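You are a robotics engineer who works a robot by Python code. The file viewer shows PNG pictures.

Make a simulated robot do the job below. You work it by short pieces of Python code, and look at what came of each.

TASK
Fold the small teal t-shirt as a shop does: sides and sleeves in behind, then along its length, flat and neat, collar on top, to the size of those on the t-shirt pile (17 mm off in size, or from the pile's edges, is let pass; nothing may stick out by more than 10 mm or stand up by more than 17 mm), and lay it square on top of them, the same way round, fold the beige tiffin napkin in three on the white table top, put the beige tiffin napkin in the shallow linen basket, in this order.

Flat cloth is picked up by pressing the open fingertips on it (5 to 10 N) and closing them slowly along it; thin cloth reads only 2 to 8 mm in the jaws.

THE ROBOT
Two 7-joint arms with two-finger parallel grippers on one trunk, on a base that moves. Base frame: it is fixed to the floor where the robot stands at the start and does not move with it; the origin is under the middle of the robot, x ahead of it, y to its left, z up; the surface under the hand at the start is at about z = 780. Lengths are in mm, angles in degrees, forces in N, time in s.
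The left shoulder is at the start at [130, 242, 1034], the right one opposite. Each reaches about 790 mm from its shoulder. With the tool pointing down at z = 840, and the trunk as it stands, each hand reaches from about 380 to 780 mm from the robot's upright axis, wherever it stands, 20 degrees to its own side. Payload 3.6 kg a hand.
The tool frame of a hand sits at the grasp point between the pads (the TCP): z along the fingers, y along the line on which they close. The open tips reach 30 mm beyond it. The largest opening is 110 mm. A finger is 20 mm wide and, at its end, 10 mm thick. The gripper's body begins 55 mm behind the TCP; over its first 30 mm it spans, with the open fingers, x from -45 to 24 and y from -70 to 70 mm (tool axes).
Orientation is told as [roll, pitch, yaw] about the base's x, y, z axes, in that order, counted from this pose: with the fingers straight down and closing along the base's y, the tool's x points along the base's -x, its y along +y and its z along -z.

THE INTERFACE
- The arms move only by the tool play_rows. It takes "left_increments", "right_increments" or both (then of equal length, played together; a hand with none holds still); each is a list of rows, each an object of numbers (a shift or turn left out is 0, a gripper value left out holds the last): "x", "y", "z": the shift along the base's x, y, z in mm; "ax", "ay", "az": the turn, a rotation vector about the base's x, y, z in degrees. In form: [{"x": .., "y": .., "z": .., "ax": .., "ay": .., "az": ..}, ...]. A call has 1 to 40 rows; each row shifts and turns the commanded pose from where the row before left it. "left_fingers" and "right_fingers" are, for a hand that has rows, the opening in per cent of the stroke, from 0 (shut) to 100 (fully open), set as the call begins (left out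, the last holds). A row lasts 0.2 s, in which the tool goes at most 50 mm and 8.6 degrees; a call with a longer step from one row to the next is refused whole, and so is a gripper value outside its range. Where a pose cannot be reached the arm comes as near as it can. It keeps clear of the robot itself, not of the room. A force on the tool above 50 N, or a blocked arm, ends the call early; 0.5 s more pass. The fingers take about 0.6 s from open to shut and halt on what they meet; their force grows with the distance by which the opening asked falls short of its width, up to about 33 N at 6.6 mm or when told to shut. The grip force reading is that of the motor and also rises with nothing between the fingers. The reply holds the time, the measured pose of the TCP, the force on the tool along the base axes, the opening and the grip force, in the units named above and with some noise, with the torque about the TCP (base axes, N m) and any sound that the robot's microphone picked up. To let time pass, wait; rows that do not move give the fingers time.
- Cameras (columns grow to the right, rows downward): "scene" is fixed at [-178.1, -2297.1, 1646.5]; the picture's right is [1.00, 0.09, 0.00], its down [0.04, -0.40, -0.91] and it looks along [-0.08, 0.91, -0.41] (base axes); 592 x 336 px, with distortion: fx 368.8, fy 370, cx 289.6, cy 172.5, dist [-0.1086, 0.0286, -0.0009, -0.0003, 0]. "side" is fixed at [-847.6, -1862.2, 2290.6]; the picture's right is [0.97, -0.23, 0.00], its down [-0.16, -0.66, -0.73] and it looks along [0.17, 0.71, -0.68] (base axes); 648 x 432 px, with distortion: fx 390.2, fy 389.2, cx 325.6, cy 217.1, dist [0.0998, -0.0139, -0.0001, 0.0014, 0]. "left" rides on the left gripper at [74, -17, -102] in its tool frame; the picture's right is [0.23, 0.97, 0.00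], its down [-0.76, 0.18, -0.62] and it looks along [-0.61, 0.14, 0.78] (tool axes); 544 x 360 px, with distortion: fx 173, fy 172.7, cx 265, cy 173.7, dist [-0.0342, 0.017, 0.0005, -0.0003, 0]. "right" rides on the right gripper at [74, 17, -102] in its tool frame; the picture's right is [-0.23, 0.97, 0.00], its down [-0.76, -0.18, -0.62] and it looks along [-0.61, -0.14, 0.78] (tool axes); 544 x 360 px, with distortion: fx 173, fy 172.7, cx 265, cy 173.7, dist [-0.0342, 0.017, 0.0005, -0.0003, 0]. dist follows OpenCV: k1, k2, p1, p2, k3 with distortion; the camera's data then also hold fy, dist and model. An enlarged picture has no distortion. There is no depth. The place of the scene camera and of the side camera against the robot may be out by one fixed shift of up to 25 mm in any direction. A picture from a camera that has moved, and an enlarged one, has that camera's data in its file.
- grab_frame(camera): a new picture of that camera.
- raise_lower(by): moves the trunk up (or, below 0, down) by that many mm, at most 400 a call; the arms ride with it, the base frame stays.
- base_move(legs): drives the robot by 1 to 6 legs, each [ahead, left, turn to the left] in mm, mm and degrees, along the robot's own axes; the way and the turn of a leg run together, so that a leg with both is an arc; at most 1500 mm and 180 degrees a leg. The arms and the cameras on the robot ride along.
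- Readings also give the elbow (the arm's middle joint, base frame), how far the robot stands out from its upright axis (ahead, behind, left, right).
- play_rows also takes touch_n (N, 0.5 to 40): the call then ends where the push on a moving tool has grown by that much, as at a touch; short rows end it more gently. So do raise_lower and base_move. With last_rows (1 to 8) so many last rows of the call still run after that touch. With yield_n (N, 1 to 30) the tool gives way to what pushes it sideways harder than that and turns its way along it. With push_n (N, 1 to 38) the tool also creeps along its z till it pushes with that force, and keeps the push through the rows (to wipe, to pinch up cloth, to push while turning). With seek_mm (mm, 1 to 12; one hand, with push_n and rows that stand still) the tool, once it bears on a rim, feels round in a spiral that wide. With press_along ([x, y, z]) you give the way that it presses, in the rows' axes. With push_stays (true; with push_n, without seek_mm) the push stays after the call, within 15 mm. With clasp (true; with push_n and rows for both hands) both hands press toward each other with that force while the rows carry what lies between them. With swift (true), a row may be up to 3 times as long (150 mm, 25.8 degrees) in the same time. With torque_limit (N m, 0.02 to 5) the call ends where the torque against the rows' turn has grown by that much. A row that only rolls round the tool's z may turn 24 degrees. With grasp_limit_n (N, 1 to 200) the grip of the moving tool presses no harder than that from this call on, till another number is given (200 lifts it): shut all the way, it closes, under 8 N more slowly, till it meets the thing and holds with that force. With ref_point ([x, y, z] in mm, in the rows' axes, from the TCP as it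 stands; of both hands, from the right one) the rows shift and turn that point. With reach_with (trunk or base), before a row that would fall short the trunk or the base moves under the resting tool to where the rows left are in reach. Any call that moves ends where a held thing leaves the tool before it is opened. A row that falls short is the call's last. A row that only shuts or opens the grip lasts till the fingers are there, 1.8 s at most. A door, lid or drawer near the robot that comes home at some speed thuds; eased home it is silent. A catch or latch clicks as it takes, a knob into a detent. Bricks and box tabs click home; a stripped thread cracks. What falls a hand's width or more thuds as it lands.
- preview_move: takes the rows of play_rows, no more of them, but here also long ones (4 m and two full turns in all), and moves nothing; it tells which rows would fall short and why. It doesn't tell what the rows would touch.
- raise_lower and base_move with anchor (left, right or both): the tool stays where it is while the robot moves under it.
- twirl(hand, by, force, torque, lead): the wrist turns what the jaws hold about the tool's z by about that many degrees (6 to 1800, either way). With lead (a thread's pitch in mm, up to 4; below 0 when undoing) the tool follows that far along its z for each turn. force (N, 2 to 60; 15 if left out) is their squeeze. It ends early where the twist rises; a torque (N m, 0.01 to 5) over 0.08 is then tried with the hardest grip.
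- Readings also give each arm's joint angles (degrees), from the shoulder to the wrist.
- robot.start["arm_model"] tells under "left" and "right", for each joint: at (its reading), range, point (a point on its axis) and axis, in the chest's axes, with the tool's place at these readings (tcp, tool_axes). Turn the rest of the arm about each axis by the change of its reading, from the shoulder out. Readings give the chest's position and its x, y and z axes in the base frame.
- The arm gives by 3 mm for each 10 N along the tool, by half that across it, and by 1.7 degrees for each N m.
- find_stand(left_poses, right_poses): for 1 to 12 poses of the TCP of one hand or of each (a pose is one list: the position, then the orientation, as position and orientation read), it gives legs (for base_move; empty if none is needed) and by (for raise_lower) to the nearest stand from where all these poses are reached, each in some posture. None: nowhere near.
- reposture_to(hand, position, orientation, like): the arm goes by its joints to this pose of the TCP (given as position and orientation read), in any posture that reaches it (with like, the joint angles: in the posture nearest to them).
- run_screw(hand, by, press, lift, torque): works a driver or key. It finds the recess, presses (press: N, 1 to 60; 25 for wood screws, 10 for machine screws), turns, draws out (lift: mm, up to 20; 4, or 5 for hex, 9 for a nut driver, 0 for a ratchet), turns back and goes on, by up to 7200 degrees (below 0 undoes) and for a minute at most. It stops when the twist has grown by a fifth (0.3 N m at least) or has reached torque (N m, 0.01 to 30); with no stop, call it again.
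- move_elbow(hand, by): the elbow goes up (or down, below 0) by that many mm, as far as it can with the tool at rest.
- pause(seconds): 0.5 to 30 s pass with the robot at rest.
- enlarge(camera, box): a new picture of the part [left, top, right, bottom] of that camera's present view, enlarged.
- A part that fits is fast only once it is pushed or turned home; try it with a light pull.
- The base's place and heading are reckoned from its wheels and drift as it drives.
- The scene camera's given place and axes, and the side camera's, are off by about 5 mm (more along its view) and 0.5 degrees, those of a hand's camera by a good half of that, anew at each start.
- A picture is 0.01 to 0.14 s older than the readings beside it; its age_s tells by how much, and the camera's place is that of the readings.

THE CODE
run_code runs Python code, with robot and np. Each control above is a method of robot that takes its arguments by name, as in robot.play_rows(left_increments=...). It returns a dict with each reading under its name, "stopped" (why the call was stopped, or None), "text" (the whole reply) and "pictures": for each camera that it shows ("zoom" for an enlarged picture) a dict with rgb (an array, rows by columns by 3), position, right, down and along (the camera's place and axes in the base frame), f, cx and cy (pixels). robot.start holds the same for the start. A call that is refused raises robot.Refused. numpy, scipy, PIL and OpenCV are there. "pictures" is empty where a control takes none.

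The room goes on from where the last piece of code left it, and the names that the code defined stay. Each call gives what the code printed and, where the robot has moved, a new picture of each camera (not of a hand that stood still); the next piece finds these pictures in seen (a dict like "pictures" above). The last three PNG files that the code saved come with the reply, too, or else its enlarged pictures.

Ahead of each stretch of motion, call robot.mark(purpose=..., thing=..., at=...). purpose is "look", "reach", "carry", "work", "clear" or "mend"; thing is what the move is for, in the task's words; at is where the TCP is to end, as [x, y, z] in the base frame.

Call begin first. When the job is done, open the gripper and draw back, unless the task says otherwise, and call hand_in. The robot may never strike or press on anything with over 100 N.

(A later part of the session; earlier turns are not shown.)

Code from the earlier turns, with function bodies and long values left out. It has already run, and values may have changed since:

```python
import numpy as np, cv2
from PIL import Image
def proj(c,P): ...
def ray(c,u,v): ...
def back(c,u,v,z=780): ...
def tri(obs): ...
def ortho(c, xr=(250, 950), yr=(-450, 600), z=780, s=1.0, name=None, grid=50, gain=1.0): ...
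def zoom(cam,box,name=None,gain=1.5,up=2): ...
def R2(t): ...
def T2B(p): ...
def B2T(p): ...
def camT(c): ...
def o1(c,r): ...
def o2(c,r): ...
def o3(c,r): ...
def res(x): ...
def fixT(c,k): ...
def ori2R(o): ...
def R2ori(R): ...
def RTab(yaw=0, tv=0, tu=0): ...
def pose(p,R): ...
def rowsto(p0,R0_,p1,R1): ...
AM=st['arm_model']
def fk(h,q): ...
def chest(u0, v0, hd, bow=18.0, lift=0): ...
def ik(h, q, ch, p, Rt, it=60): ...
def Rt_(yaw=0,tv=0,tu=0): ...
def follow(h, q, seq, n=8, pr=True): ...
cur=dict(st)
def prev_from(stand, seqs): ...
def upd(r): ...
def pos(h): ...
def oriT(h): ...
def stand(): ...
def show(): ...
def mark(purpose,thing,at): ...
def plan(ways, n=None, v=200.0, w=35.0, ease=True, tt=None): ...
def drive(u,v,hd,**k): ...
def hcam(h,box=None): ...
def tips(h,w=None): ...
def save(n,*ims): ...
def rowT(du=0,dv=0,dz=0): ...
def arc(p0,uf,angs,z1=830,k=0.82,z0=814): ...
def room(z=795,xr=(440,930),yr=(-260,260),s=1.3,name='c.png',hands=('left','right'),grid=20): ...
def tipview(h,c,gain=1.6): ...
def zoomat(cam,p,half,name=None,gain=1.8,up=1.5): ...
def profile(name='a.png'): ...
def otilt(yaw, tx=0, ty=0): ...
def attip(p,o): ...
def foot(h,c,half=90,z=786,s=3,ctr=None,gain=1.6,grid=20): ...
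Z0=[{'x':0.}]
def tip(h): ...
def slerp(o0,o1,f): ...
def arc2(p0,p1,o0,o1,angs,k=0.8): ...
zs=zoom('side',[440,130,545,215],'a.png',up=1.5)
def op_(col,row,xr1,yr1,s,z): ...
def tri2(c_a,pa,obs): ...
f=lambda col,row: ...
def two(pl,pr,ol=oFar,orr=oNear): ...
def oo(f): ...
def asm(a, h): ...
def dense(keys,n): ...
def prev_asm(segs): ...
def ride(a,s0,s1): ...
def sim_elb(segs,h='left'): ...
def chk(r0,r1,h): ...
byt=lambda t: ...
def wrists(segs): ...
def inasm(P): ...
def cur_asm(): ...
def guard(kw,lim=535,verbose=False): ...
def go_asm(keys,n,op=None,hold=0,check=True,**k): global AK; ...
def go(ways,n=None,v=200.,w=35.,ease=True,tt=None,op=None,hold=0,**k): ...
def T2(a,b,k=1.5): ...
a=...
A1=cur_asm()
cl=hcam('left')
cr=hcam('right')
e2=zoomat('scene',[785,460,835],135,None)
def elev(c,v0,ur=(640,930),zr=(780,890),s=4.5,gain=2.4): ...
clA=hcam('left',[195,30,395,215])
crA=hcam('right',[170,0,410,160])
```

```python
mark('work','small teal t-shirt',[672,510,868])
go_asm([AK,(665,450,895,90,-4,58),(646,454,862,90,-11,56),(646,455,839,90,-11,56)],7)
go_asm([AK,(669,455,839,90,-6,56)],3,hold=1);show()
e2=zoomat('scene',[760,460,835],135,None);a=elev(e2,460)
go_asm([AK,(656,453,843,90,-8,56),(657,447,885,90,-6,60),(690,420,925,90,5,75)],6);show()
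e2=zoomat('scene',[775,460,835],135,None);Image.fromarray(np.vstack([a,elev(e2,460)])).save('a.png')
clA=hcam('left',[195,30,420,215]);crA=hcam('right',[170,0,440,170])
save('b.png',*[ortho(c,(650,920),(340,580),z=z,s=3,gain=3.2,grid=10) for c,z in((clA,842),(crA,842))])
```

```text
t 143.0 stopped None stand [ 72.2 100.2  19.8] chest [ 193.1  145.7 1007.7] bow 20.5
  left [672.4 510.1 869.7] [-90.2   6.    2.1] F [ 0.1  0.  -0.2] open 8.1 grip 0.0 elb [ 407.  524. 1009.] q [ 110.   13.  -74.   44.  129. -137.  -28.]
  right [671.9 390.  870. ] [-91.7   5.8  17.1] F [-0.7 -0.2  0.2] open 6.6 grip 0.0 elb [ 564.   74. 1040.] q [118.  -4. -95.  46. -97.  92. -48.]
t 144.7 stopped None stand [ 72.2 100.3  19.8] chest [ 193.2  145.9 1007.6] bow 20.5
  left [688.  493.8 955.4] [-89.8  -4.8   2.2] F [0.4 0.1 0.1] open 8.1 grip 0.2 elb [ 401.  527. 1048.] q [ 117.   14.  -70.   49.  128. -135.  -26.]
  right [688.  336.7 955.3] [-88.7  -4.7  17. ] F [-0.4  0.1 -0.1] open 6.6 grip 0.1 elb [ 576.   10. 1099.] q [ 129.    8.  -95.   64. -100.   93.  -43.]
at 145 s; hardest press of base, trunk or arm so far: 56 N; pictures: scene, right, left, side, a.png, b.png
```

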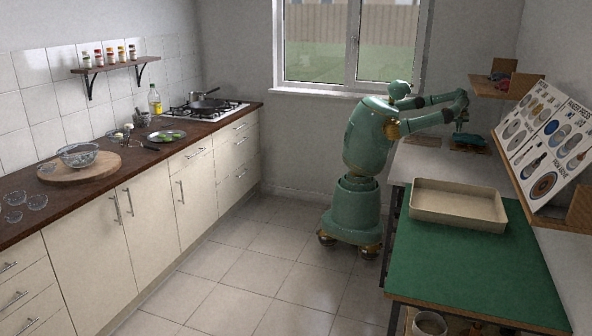

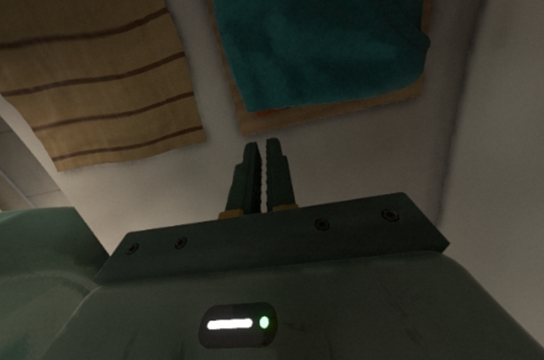

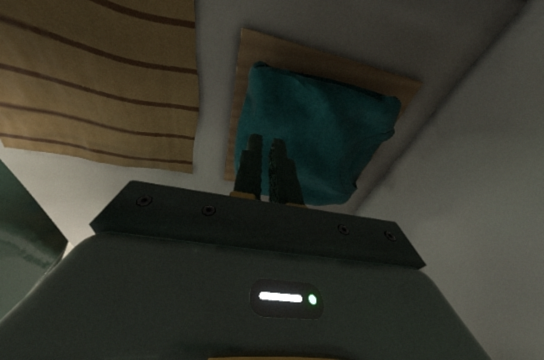

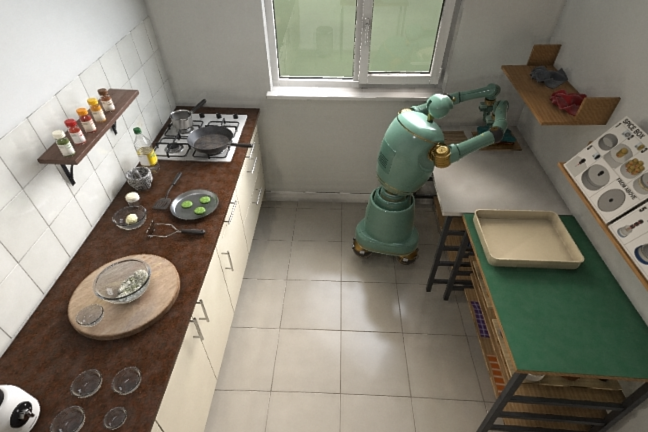

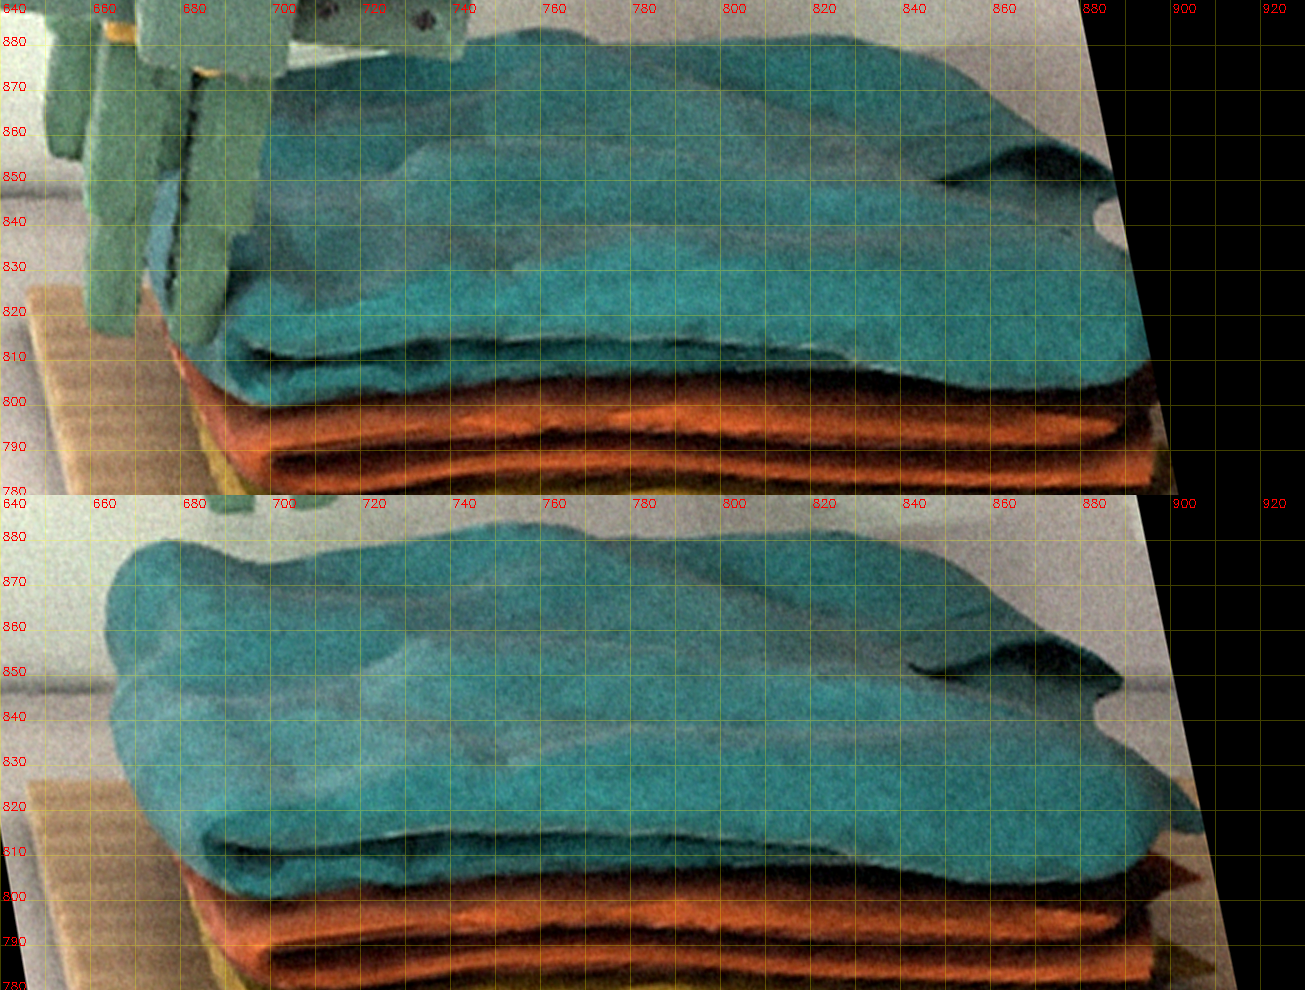

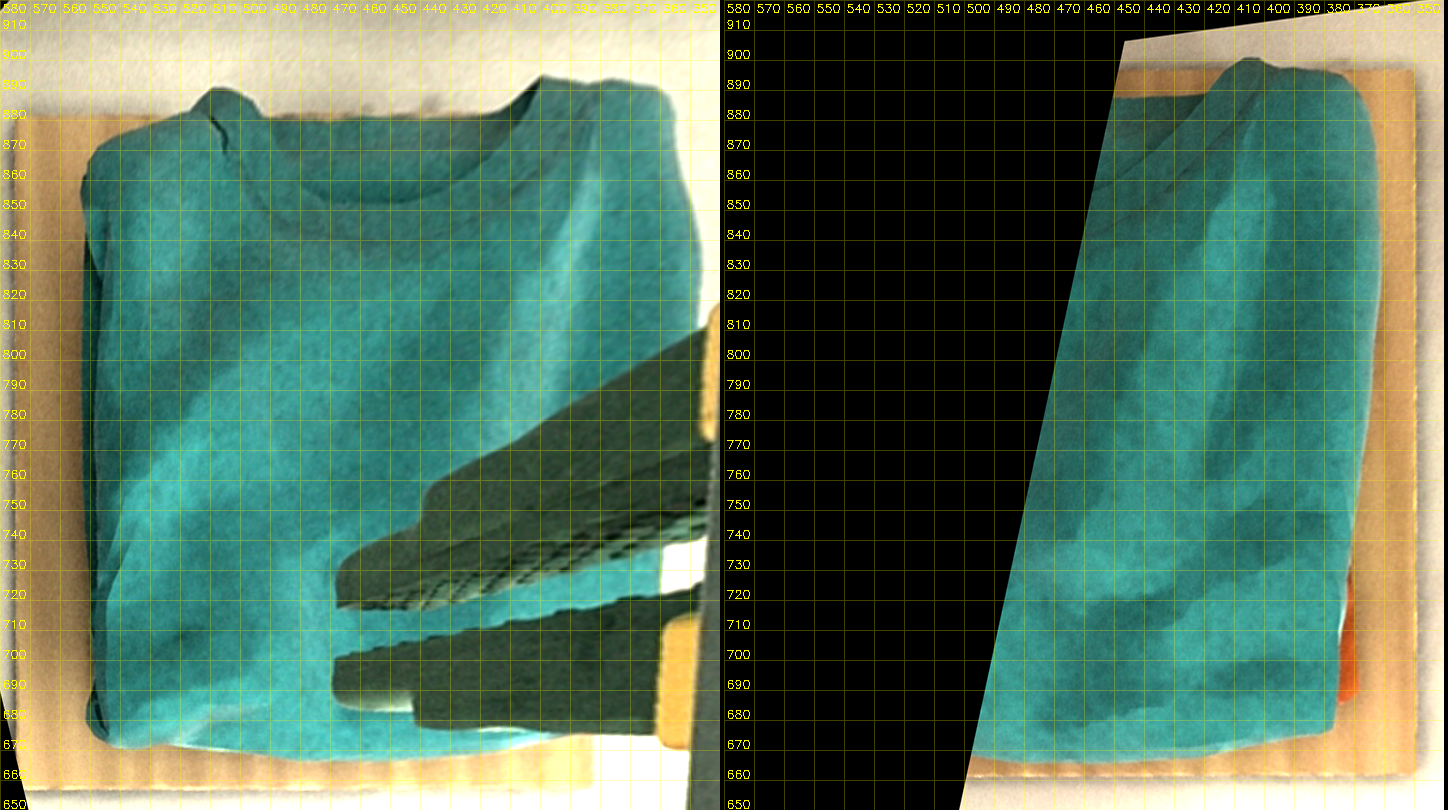

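```python
show()
import inspect
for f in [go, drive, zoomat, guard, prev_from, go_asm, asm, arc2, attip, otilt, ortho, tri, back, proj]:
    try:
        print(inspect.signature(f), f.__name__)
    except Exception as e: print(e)
a=robot.grab_frame(camera='scene'); b=robot.grab_frame(camera='side')
from PIL import Image
Image.fromarray(a['pictures']['scene']['rgb']).resize((1184,672)).save('sc.png')
Image.fromarray(b['pictures']['side']['rgb']).resize((1296,864)).save('sd.png')
```

```text
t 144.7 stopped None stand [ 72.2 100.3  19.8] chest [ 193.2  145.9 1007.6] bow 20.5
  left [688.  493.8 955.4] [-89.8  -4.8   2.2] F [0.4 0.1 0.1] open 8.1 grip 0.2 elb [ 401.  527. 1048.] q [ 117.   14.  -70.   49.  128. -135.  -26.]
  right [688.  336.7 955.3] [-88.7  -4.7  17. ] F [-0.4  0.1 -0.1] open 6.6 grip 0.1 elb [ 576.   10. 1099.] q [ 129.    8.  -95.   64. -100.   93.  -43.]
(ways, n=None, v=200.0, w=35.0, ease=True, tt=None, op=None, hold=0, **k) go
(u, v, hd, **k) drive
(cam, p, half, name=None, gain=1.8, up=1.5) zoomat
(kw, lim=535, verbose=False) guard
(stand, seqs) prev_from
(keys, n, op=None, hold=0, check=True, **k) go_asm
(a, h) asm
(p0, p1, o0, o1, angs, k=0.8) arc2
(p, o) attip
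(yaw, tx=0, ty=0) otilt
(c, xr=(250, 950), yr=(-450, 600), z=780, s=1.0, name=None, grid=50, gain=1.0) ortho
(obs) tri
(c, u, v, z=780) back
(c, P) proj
at 145 s; hardest press of base, trunk or arm so far: 56 N; pictures: sc.png, sd.png
```

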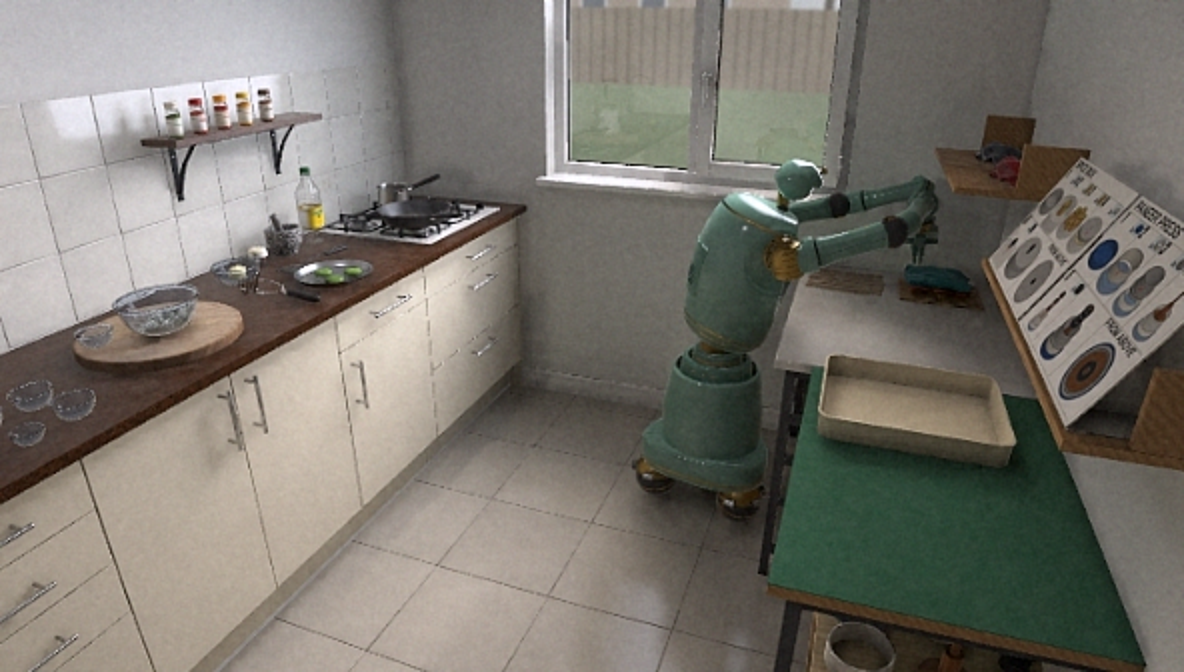

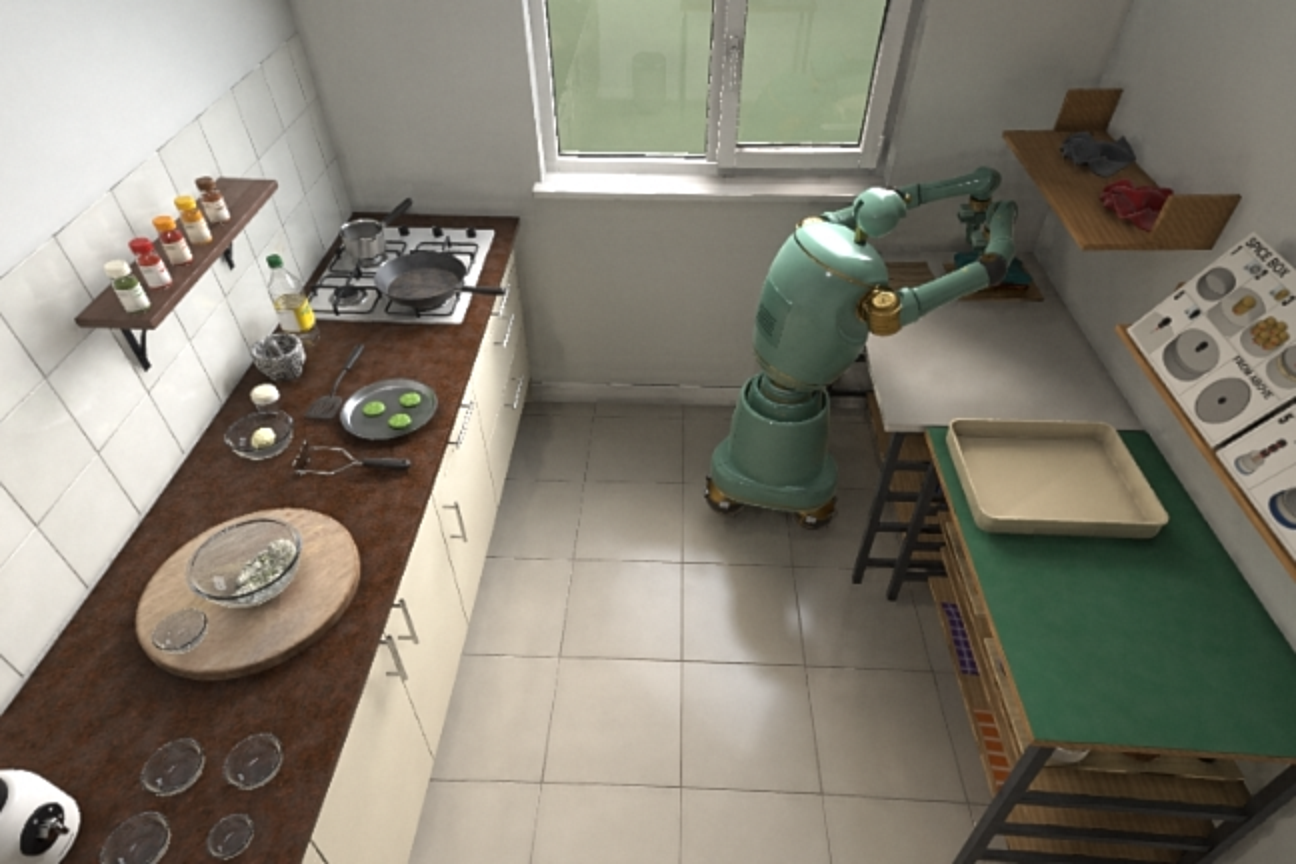

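```python
import inspect
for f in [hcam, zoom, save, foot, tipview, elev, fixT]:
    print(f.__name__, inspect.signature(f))
cl=hcam('left'); cr=hcam('right')
print(type(cl))
```

```text
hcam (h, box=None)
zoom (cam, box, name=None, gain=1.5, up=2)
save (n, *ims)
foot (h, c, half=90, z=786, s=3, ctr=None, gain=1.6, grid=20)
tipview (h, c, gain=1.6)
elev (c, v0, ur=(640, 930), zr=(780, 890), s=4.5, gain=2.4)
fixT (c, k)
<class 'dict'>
at 145 s; hardest press of base, trunk or arm so far: 56 N; pictures: none, as the robot has not moved
```

```python
def G(im,g=2.2):
    return np.clip(255*(np.asarray(im)/255.)**(1/g*1.4),0,255).astype(np.uint8)
Image.fromarray(np.vstack([G(cl['rgb']),G(cr['rgb'])])).resize((1088,1440)).save('h.png')
o1=ortho(cl,xr=(620,950),yr=(300,620),z=845,s=2.2,grid=50,gain=2.0)
o2=ortho(cr,xr=(620,950),yr=(300,620),z=845,s=2.2,grid=50,gain=2.0)
print(type(o1))
save('o.png',o1,o2)
zoomat('scene',(790,460,830),60,'z.png',gain=2.0)
```

```text
<class 'numpy.ndarray'>
at 145 s; hardest press of base, trunk or arm so far: 56 N; pictures: h.png, o.png, z.png
```

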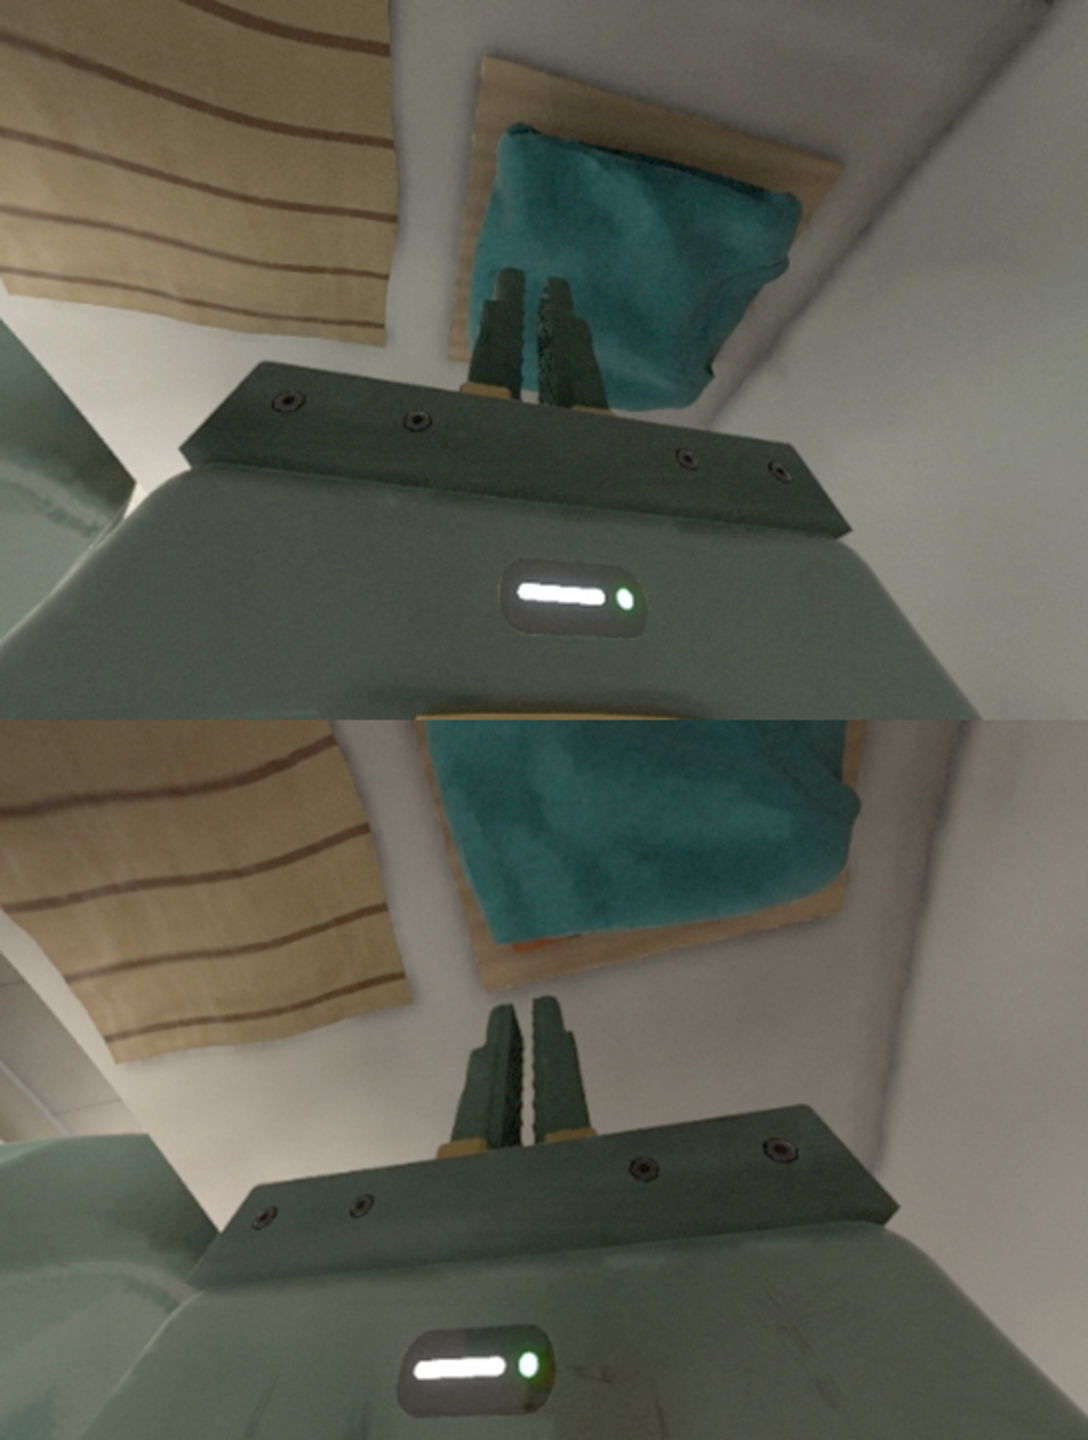

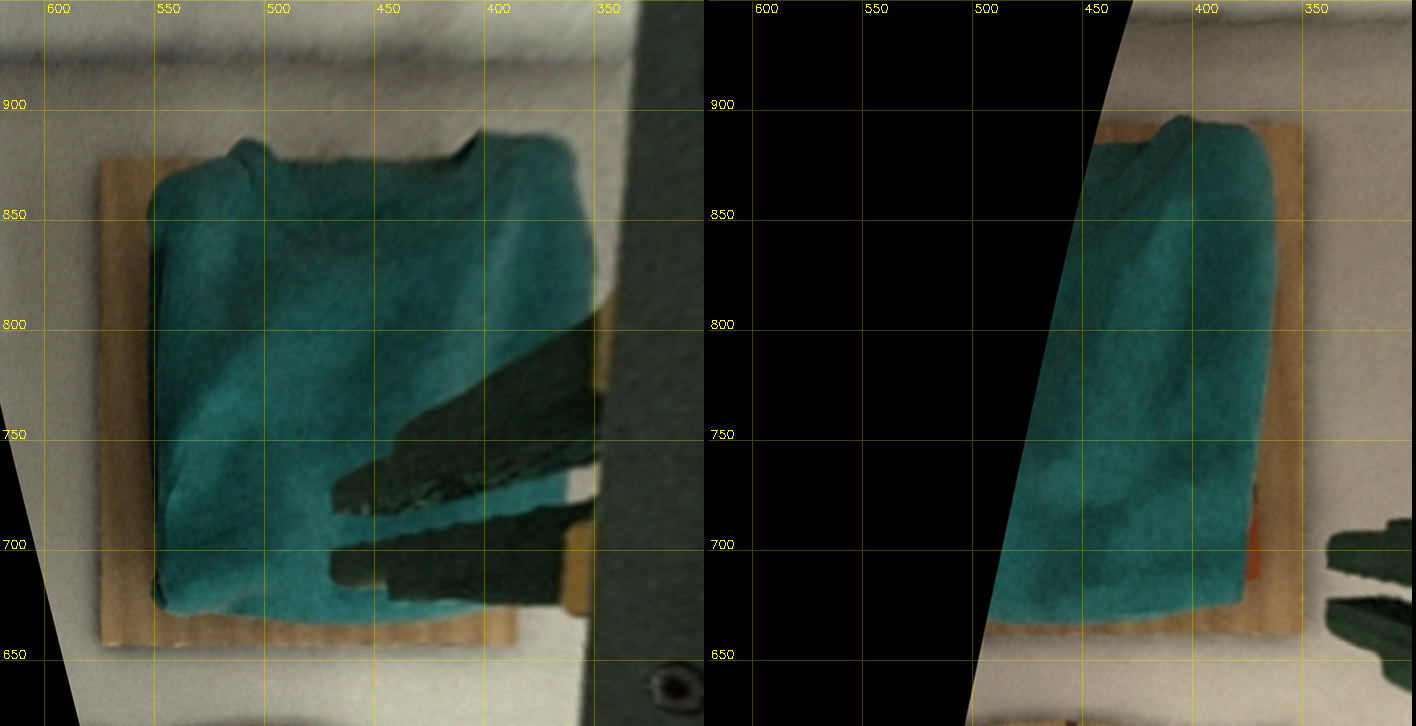

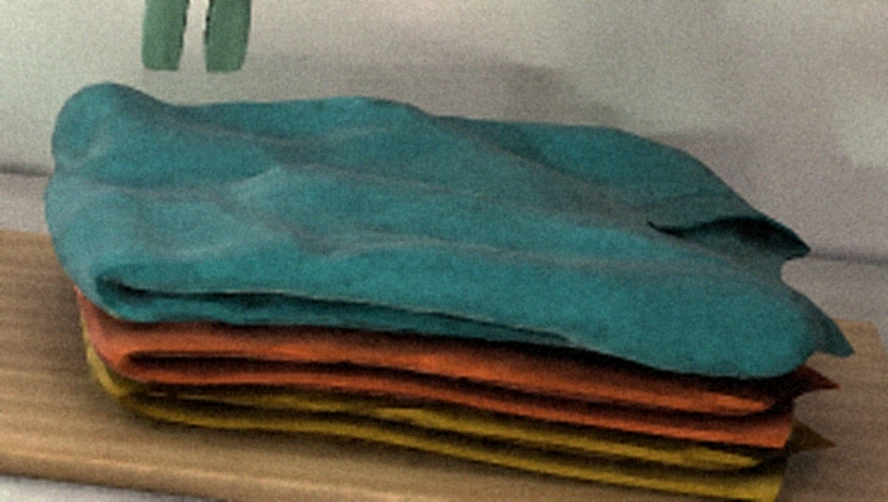

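```python
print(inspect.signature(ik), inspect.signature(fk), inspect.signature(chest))
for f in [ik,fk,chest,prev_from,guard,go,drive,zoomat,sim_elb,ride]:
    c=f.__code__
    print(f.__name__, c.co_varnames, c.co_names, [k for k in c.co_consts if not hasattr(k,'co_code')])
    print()
z1=zoomat('scene',(660,-450,820),125,'z1.png',gain=1.3)
z2=zoomat('side',(660,-450,820),70,'z2.png',gain=1.3)
print(type(z1), z1.keys() if hasattr(z1,'keys') else None)
```

```text
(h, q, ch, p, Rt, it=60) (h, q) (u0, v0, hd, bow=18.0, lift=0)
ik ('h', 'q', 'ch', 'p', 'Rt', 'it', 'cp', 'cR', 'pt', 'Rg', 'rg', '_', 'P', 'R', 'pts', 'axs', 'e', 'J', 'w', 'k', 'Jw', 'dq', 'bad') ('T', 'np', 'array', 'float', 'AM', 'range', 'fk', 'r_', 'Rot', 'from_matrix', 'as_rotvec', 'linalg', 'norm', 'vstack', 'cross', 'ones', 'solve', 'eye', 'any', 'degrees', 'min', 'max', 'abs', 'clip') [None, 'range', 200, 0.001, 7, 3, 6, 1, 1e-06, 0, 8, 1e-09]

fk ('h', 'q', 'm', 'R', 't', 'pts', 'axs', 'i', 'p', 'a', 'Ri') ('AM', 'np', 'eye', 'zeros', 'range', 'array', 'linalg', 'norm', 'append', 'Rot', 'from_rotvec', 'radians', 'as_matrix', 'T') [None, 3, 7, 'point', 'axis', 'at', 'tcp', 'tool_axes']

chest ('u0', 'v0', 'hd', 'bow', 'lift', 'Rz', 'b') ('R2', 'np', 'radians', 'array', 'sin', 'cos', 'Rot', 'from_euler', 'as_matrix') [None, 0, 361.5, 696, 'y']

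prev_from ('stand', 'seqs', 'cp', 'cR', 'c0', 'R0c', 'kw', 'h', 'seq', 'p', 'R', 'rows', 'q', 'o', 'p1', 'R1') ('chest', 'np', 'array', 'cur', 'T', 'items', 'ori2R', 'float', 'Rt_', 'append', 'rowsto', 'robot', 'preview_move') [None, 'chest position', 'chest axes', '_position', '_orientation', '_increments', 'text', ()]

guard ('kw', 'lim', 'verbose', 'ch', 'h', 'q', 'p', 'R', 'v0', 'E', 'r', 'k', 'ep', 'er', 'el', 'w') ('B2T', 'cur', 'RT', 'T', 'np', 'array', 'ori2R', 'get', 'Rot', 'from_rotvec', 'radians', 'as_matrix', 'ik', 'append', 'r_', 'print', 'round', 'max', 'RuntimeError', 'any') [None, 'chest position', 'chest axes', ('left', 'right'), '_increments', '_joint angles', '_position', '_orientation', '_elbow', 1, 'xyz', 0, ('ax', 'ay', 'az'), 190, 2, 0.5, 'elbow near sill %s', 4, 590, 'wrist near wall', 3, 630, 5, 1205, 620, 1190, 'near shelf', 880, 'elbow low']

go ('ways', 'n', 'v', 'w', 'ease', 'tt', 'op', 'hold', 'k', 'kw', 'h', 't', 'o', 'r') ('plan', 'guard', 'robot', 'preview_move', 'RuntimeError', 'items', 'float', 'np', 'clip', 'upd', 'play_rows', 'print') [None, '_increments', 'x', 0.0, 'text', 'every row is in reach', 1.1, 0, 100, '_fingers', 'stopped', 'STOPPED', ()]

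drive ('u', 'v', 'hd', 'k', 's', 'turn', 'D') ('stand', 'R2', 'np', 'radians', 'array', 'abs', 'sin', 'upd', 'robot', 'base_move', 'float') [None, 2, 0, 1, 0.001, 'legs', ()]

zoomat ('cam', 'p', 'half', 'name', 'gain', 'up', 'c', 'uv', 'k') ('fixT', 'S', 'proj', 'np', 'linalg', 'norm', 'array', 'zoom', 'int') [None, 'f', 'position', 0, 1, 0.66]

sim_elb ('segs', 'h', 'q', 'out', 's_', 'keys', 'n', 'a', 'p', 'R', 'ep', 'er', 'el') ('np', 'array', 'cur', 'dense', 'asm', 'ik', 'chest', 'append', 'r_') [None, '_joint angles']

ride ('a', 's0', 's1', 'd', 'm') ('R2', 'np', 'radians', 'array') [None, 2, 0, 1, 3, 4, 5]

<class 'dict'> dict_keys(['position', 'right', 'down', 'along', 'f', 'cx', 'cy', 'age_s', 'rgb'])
at 145 s; hardest press of base, trunk or arm so far: 56 N; pictures: z1.png, z2.png
```

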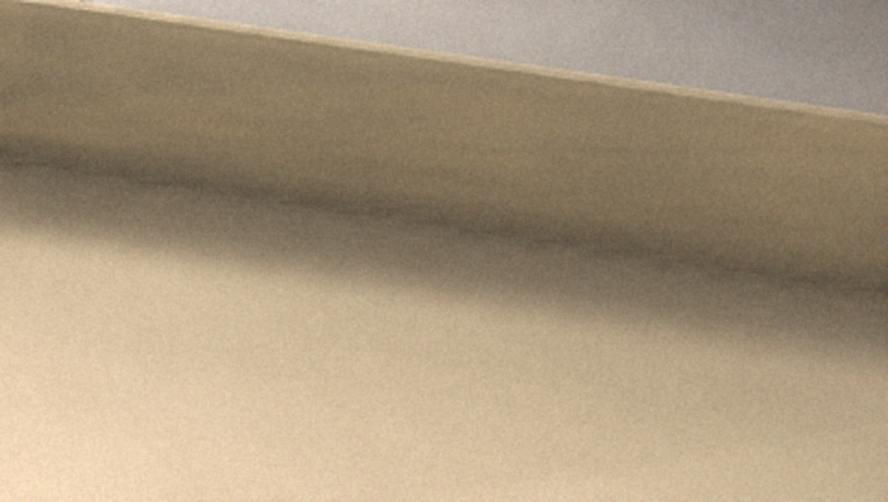

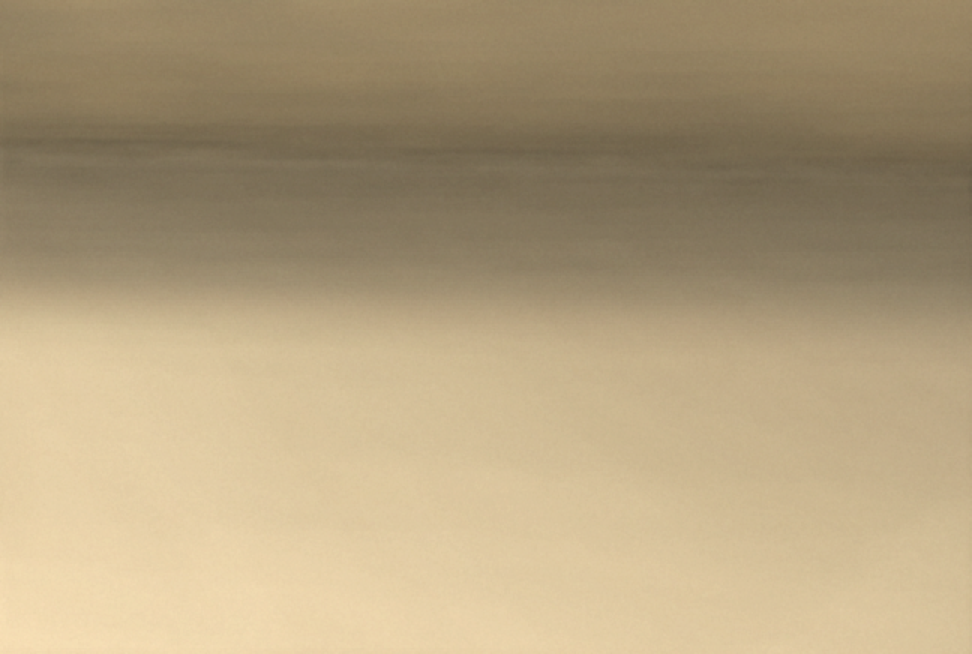

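```python
z1=zoomat('scene',(660,-470,820),400,'z1.png',gain=1.2)
z2=zoomat('side',(660,-470,820),400,'z2.png',gain=1.1)
print(z1['rgb'].shape,z2['rgb'].shape)
o1=ortho(z1,xr=(300,1000),yr=(-800,-200),z=845,s=1.1,grid=50,gain=1.2)
o2=ortho(z2,xr=(300,1000),yr=(-800,-200),z=845,s=1.1,grid=50,gain=1.1)
save('o.png',o1,o2)
```

```text
(335, 592, 3) (436, 648, 3)
at 145 s; hardest press of base, trunk or arm so far: 56 N; pictures: z1.png, z2.png, o.png
```

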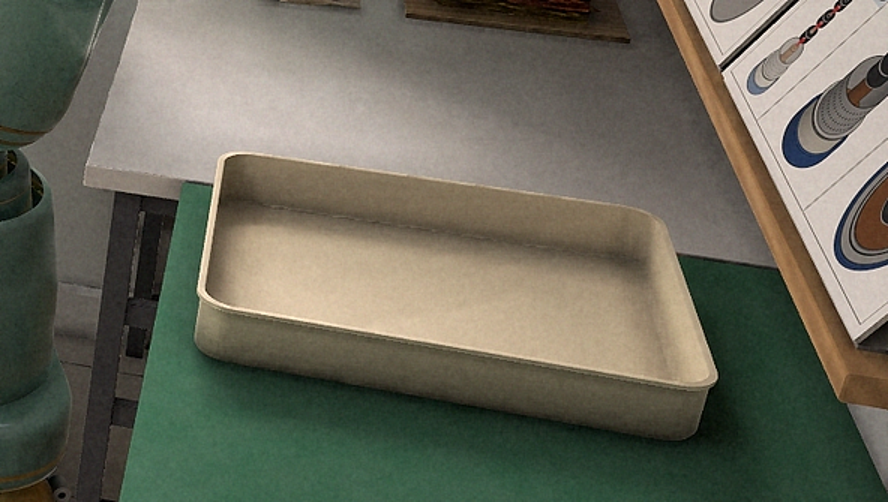

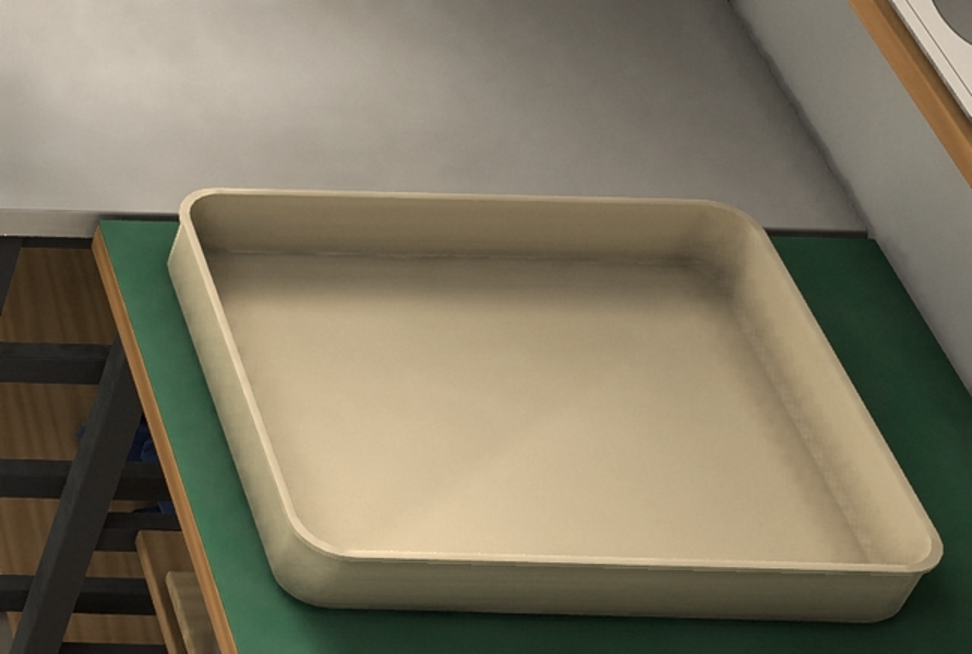

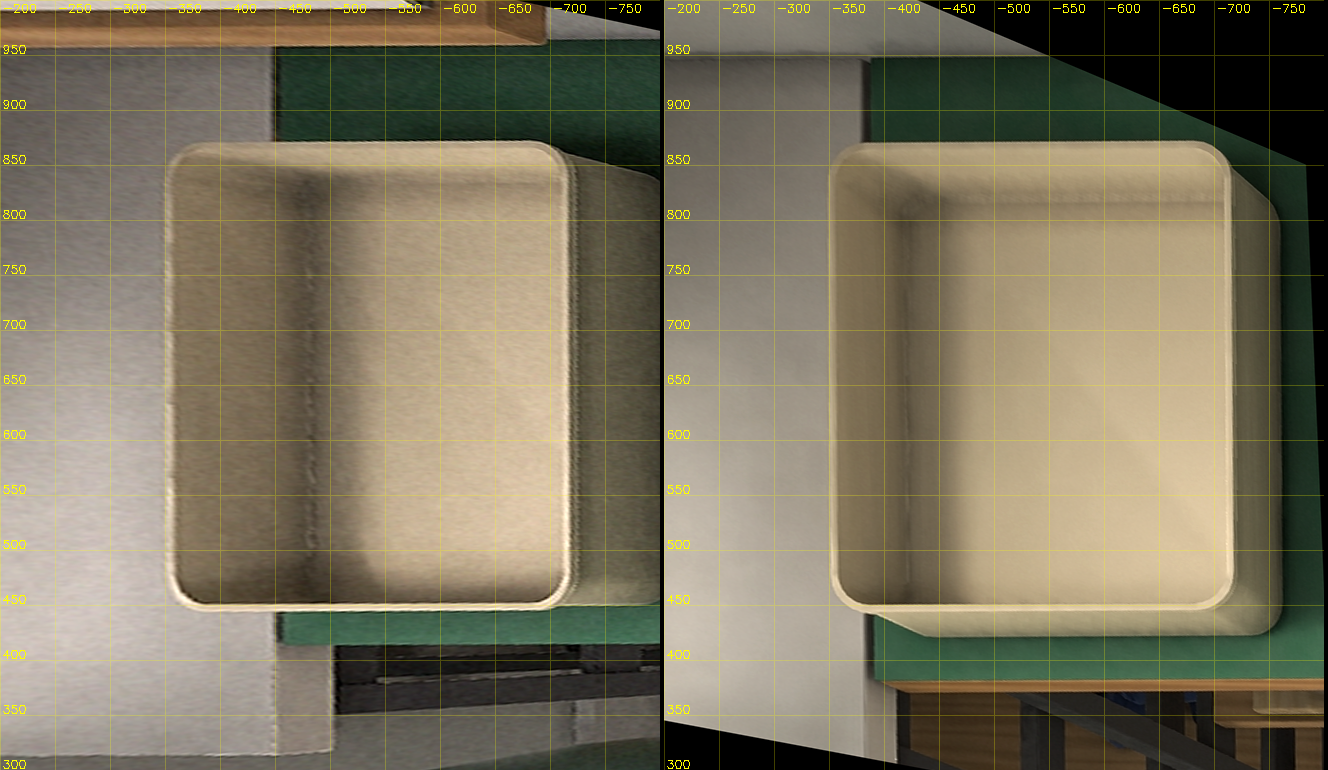

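```python
BASK=dict(u=(446,871),v=(-718,-350),rim=845,floor=787)
ch=chest(72.2,100.3,19.8,20.5,-27); print(ch)
print([ (j['range']) for j in AM['left']['joints']] if 'joints' in AM['left'] else AM['left'].keys())
print(ori2R((-90,0,0)))
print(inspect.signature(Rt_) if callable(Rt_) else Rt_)
r=ik('left',np.array(cur['left_joint angles']),ch,pos('left'),ori2R(oriT('left')))
print(r)
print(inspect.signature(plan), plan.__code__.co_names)
```

```text
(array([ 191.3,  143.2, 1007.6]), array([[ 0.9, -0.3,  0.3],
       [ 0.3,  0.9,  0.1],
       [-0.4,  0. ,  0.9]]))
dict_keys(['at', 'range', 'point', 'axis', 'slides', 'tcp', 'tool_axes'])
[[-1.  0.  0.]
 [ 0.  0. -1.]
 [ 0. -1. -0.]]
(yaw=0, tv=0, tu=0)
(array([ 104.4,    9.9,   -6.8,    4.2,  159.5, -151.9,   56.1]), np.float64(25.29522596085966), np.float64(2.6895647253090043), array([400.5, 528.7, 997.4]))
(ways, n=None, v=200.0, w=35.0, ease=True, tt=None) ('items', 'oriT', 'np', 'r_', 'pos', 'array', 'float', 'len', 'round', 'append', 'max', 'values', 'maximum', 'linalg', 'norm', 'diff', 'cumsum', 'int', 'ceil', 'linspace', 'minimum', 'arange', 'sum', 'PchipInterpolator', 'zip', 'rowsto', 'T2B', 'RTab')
at 145 s; hardest press of base, trunk or arm so far: 56 N; pictures: none, as the robot has not moved
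```

```python
r=ik('left',np.array(cur['left_joint angles']),ch,pos('left'),Rt_(*oriT('left')))
print(r, cur['left_joint angles'])
print(AM['left']['range'],AM['right']['range'])
def simpath(h,q,st,keys,step=25):
    ch=chest(st[0],st[1],st[2],20.5,-27); out=[]
    q=np.array(q,float)
    for (p0,o0),(p1,o1) in zip(keys[:-1],keys[1:]):
        p0,p1,o0,o1=map(lambda a:np.array(a,float),(p0,p1,o0,o1))
        n=int(max(np.linalg.norm(p1-p0)/step,np.abs(o1-o0).max()/5,1))
        for t in np.linspace(0,1,n+1)[1:]:
            q,ep,er,el=ik(h,q,ch,p0+(p1-p0)*t,Rt_(*(o0+(o1-o0)*t)))
            rg=np.array(AM[h]['range'],float)
            out.append(np.r_[ep,er,el,np.minimum(q-rg[:,0],rg[:,1]-q).min()])
    out=np.array(out)
    return q,out
def rideP(p,o,s0,s1):
    d=s1[2]-s0[2]; a=np.radians(d); M=np.array([[np.cos(a),-np.sin(a)],[np.sin(a),np.cos(a)]])
    xy=M@(np.array(p[:2])-np.array(s0[:2]))+np.array(s1[:2])
    from scipy.spatial.transform import Rotation as Rot
    R=Rot.from_euler('z',d,degrees=True).as_matrix()@Rt_(*o)
    from scipy.optimize import least_squares
    o1=least_squares(lambda x:(Rt_(*x)-R).ravel(),[o[0]+d,o[1],o[2]]).x
    return np.r_[xy,p[2]],o1
s0=stand()
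def summ(out): return 'ep %.1f er %.1f elb v %.0f..%.0f z %.0f..%.0f u %.0f..%.0f marg %.0f'%(out[:,0].max(),out[:,1].max(),out[:,3].min(),out[:,3].max(),out[:,4].min(),out[:,4].max(),out[:,2].min(),out[:,2].max(),out[:,5].min())
for st in [(-30,0,0),(-30,40,0),(-30,-40,0),(0,0,0),(0,0,10),(-30,0,10),(-30,50,-10)]:
    print(st)
    pl,ol=rideP(pos('left'),oriT('left'),s0,st); pr,orr=rideP(pos('right'),oriT('right'),s0,st)
    print('  ride',pl,ol,pr,orr)
    q,out=simpath('left',cur['left_joint angles'],st,[(pl,ol),((460,366,860),(-90,0,0)),((460,366,814),(-90,0,0))])
    print('  L reach',summ(out),q.round())
    q,out=simpath('left',q,st,[((460,366,814),(-90,0,0)),((460,20,814),(-90,0,0))])
    print('  L drag',summ(out),q.round())
```

```text
(array([ 117.4,   12.7,  -69.5,   46.3,  126.5, -135.1,  -27.4]), np.float64(0.0016746248405108371), np.float64(0.0001680040941790314), array([ 401. ,  520.1, 1048.7])) [117.4, 13.8, -69.9, 48.6, 127.6, -135.4, -25.7]
[[-66.0, 170.0], [-23.0, 147.0], [-147.0, 147.0], [2.0, 144.0], [-164.0, 164.0], [-164.0, 164.0], [-172.0, 172.0]] [[-66.0, 170.0], [-23.0, 147.0], [-147.0, 147.0], [2.0, 144.0], [-164.0, 164.0], [-164.0, 164.0], [-172.0, 172.0]]
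(-30, 0, 0)
  ride [682.7 161.6 955.4] [-109.7   -5.3    0.5] [629.6  13.8 955.3] [-107.9  -10.1   14.5]
  L reach ep 0.1 er 0.0 elb v 320..534 z 982..1040 u 225..416 marg 25 [  96.   74.  -73.  116.  127. -116.  -10.]
  L drag ep 0.0 er 0.0 elb v 306..528 z 975..983 u 241..421 marg 23 [ 107.   17.  -85.  105.  126. -116.   37.]
(-30, 40, 0)
  ride [682.7 201.6 955.4] [-109.7   -5.3    0.5] [629.6  53.8 955.3] [-107.9  -10.1   14.5]
  L reach ep 0.1 er 0.0 elb v 361..564 z 979..1040 u 250..416 marg 25 [  98.   69.  -75.  119.  127. -117.   -2.]
  L drag ep 0.0 er 0.0 elb v 307..554 z 976..985 u 268..427 marg 23 [ 107.   10.  -86.   99.  126. -115.   37.]
(-30, -40, 0)
  ride [682.7 121.6 955.4] [-109.7   -5.3    0.5] [629.6 -26.2 955.3] [-107.9  -10.1   14.5]
  L reach ep 0.1 er 0.0 elb v 280..501 z 985..1040 u 205..416 marg 25 [  95.   78.  -72.  113.  126. -115.  -18.]
  L drag ep 0.0 er 0.0 elb v 304..497 z 974..983 u 218..410 marg 23 [ 106.   24.  -85.  111.  126. -116.   35.]
(0, 0, 0)
  ride [712.7 161.6 955.4] [-109.7   -5.3    0.5] [659.6  13.8 955.3] [-107.9  -10.1   14.5]
  L reach ep 0.0 er 0.0 elb v 320..543 z 988..1040 u 231..446 marg 21 [  97.   79.  -75.  123.  127. -114.   -9.]
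  L drag ep 0.0 er 0.0 elb v 309..537 z 979..987 u 249..451 marg 16 [ 108.   18.  -86.  112.  126. -114.   42.]
(0, 0, 10)
  ride [673.8 282.9 955.4] [-99.6  -5.1   1.4] [647.1 128.1 955.3] [-98.1  -7.5  16. ]
  L reach ep 0.2 er 0.0 elb v 394..544 z 967..1038 u 235..383 marg 26 [  97.   59.  -73.  115.  127. -121.   -4.]
  L drag ep 0.0 er 0.0 elb v 304..536 z 967..983 u 251..411 marg 26 [ 107.    3.  -86.   99.  126. -116.   35.]
(-30, 0, 10)
  ride [643.8 282.9 955.4] [-99.6  -5.1   1.4] [617.1 128.1 955.3] [-98.1  -7.5  16. ]
  L reach ep 0.1 er 0.0 elb v 393..532 z 964..1037 u 227..353 marg 27 [  97.   55.  -73.  107.  127. -122.   -7.]
  L drag ep 0.0 er 0.0 elb v 298..524 z 964..980 u 240..381 marg 25 [ 106.    2.  -85.   92.  125. -117.   29.]
(-30, 50, -10)
  ride [699.9  85.4 955.4] [-119.7   -5.3   -0.5] [621.9 -50.9 955.3] [-117.8  -12.5   12.6]
  L reach ep 0.0 er 0.0 elb v 287..562 z 1000..1041 u 247..464 marg 17 [ 101.   88.  -79.  127.  126. -111.   -6.]
  L drag ep 0.0 er 0.0 elb v 309..555 z 987..996 u 267..464 marg 14 [ 108.   24.  -87.  111.  126. -113.   44.]
at 145 s; hardest press of base, trunk or arm so far: 56 N; pictures: none, as the robot has not moved
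```

```python
mark('reach','beige tiffin napkin',(460,366,870))
drive(-30,-20,0)
show()
```

```text
t 146.4 stopped None stand [-26.7 -20.2   0.3] chest [  98.8  -17.1 1007.8] bow 20.5
  left [680.5 148.1 955.9] [-109.1   -5.6    0.2] F [ 0.5 -0.3 -0.4] open 8.1 grip 0.0 elb [ 421.  276. 1048.] q [ 117.   14.  -70.   49.  128. -135.  -26.]
  right [628.8  -0.5 955.9] [-107.4  -10.    14.6] F [-0.5 -0.5  0. ] open 6.6 grip 0.2 elb [ 416. -271. 1100.] q [ 129.    8.  -95.   64. -100.   93.  -43.]
at 146 s; hardest press of base, trunk or arm so far: 56 N; pictures: scene, right, left, side
```

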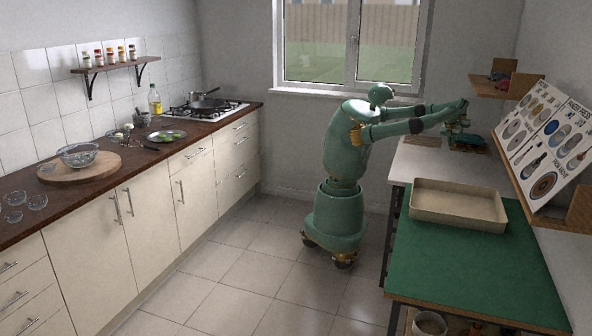

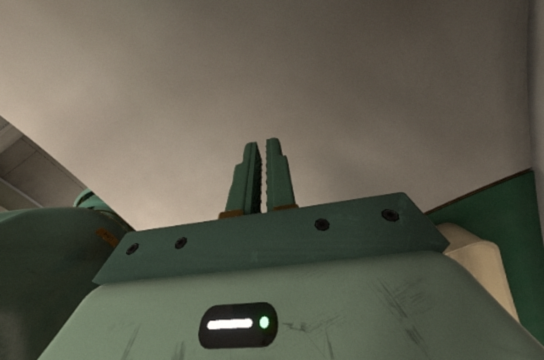

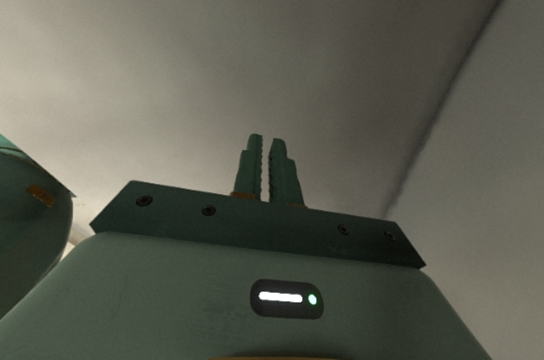

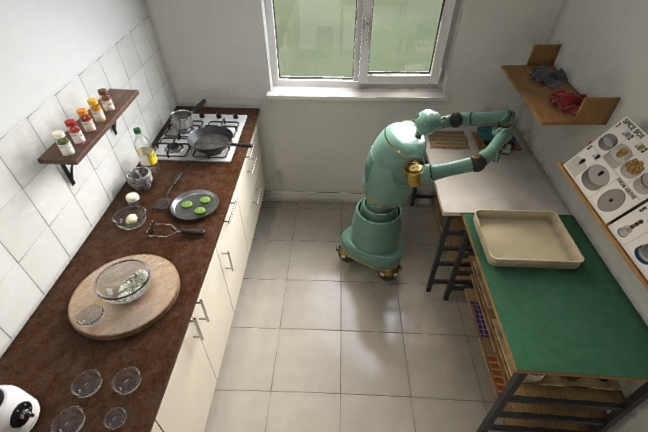

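```python
mark('reach','beige tiffin napkin',(460,366,850))
go({'left':[((560,300,925),(-98,-2,0)),((460,366,850),(-90,0,0))],
    'right':[((630,-180,900),(-90,-5,0))]},v=220,op={'left':110,'right':32})
show()
cl=hcam('left')
o1=ortho(cl,xr=(290,640),yr=(300,640),z=784,s=2,grid=50,gain=1.4)
zs=zoomat('side',(460,470,785),200,None)
zc=zoomat('scene',(460,470,785),200,'z1.png',gain=1.4)
o2=ortho(zs,xr=(290,640),yr=(300,640),z=784,s=2,grid=50,gain=1.4)
save('o.png',o1,o2)
```

```text
Traceback (most recent call last):
  File "code94", line 2, in <module>
    go({'left':[((560,300,925),(-98,-2,0)),((460,366,850),(-90,0,0))],
    ~~^^^^^^^^^^^^^^^^^^^^^^^^^^^^^^^^^^^^^^^^^^^^^^^^^^^^^^^^^^^^^^^^
  File "code75", line 33, in go
    kw=plan(ways,n,v,w,ease,tt)
  File "code14", line 32, in plan
    seg=np.max([np.maximum(np.linalg.norm(np.diff(a[:,:3],axis=0),axis=1)/v,np.linalg.norm(np.diff(a[:,3:],axis=0),axis=1)/w) for a in K.values()],0)+1e-3
        ~~~~~~^^^^^^^^^^^^^^^^^^^^^^^^^^^^^^^^^^^^^^^^^^^^^^^^^^^^^^^^^^^^^^^^^^^^^^^^^^^^^^^^^^^^^^^^^^^^^^^^^^^^^^^^^^^^^^^^^^^^^^^^^^^^^^^^^^^^^^^
ValueError: setting an array element with a sequence. The requested array has an inhomogeneous shape after 1 dimensions. The detected shape was (2,) + inhomogeneous part.
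at 146 s; hardest press of base, trunk or arm so far: 56 N; pictures: none, as the robot has not moved
```

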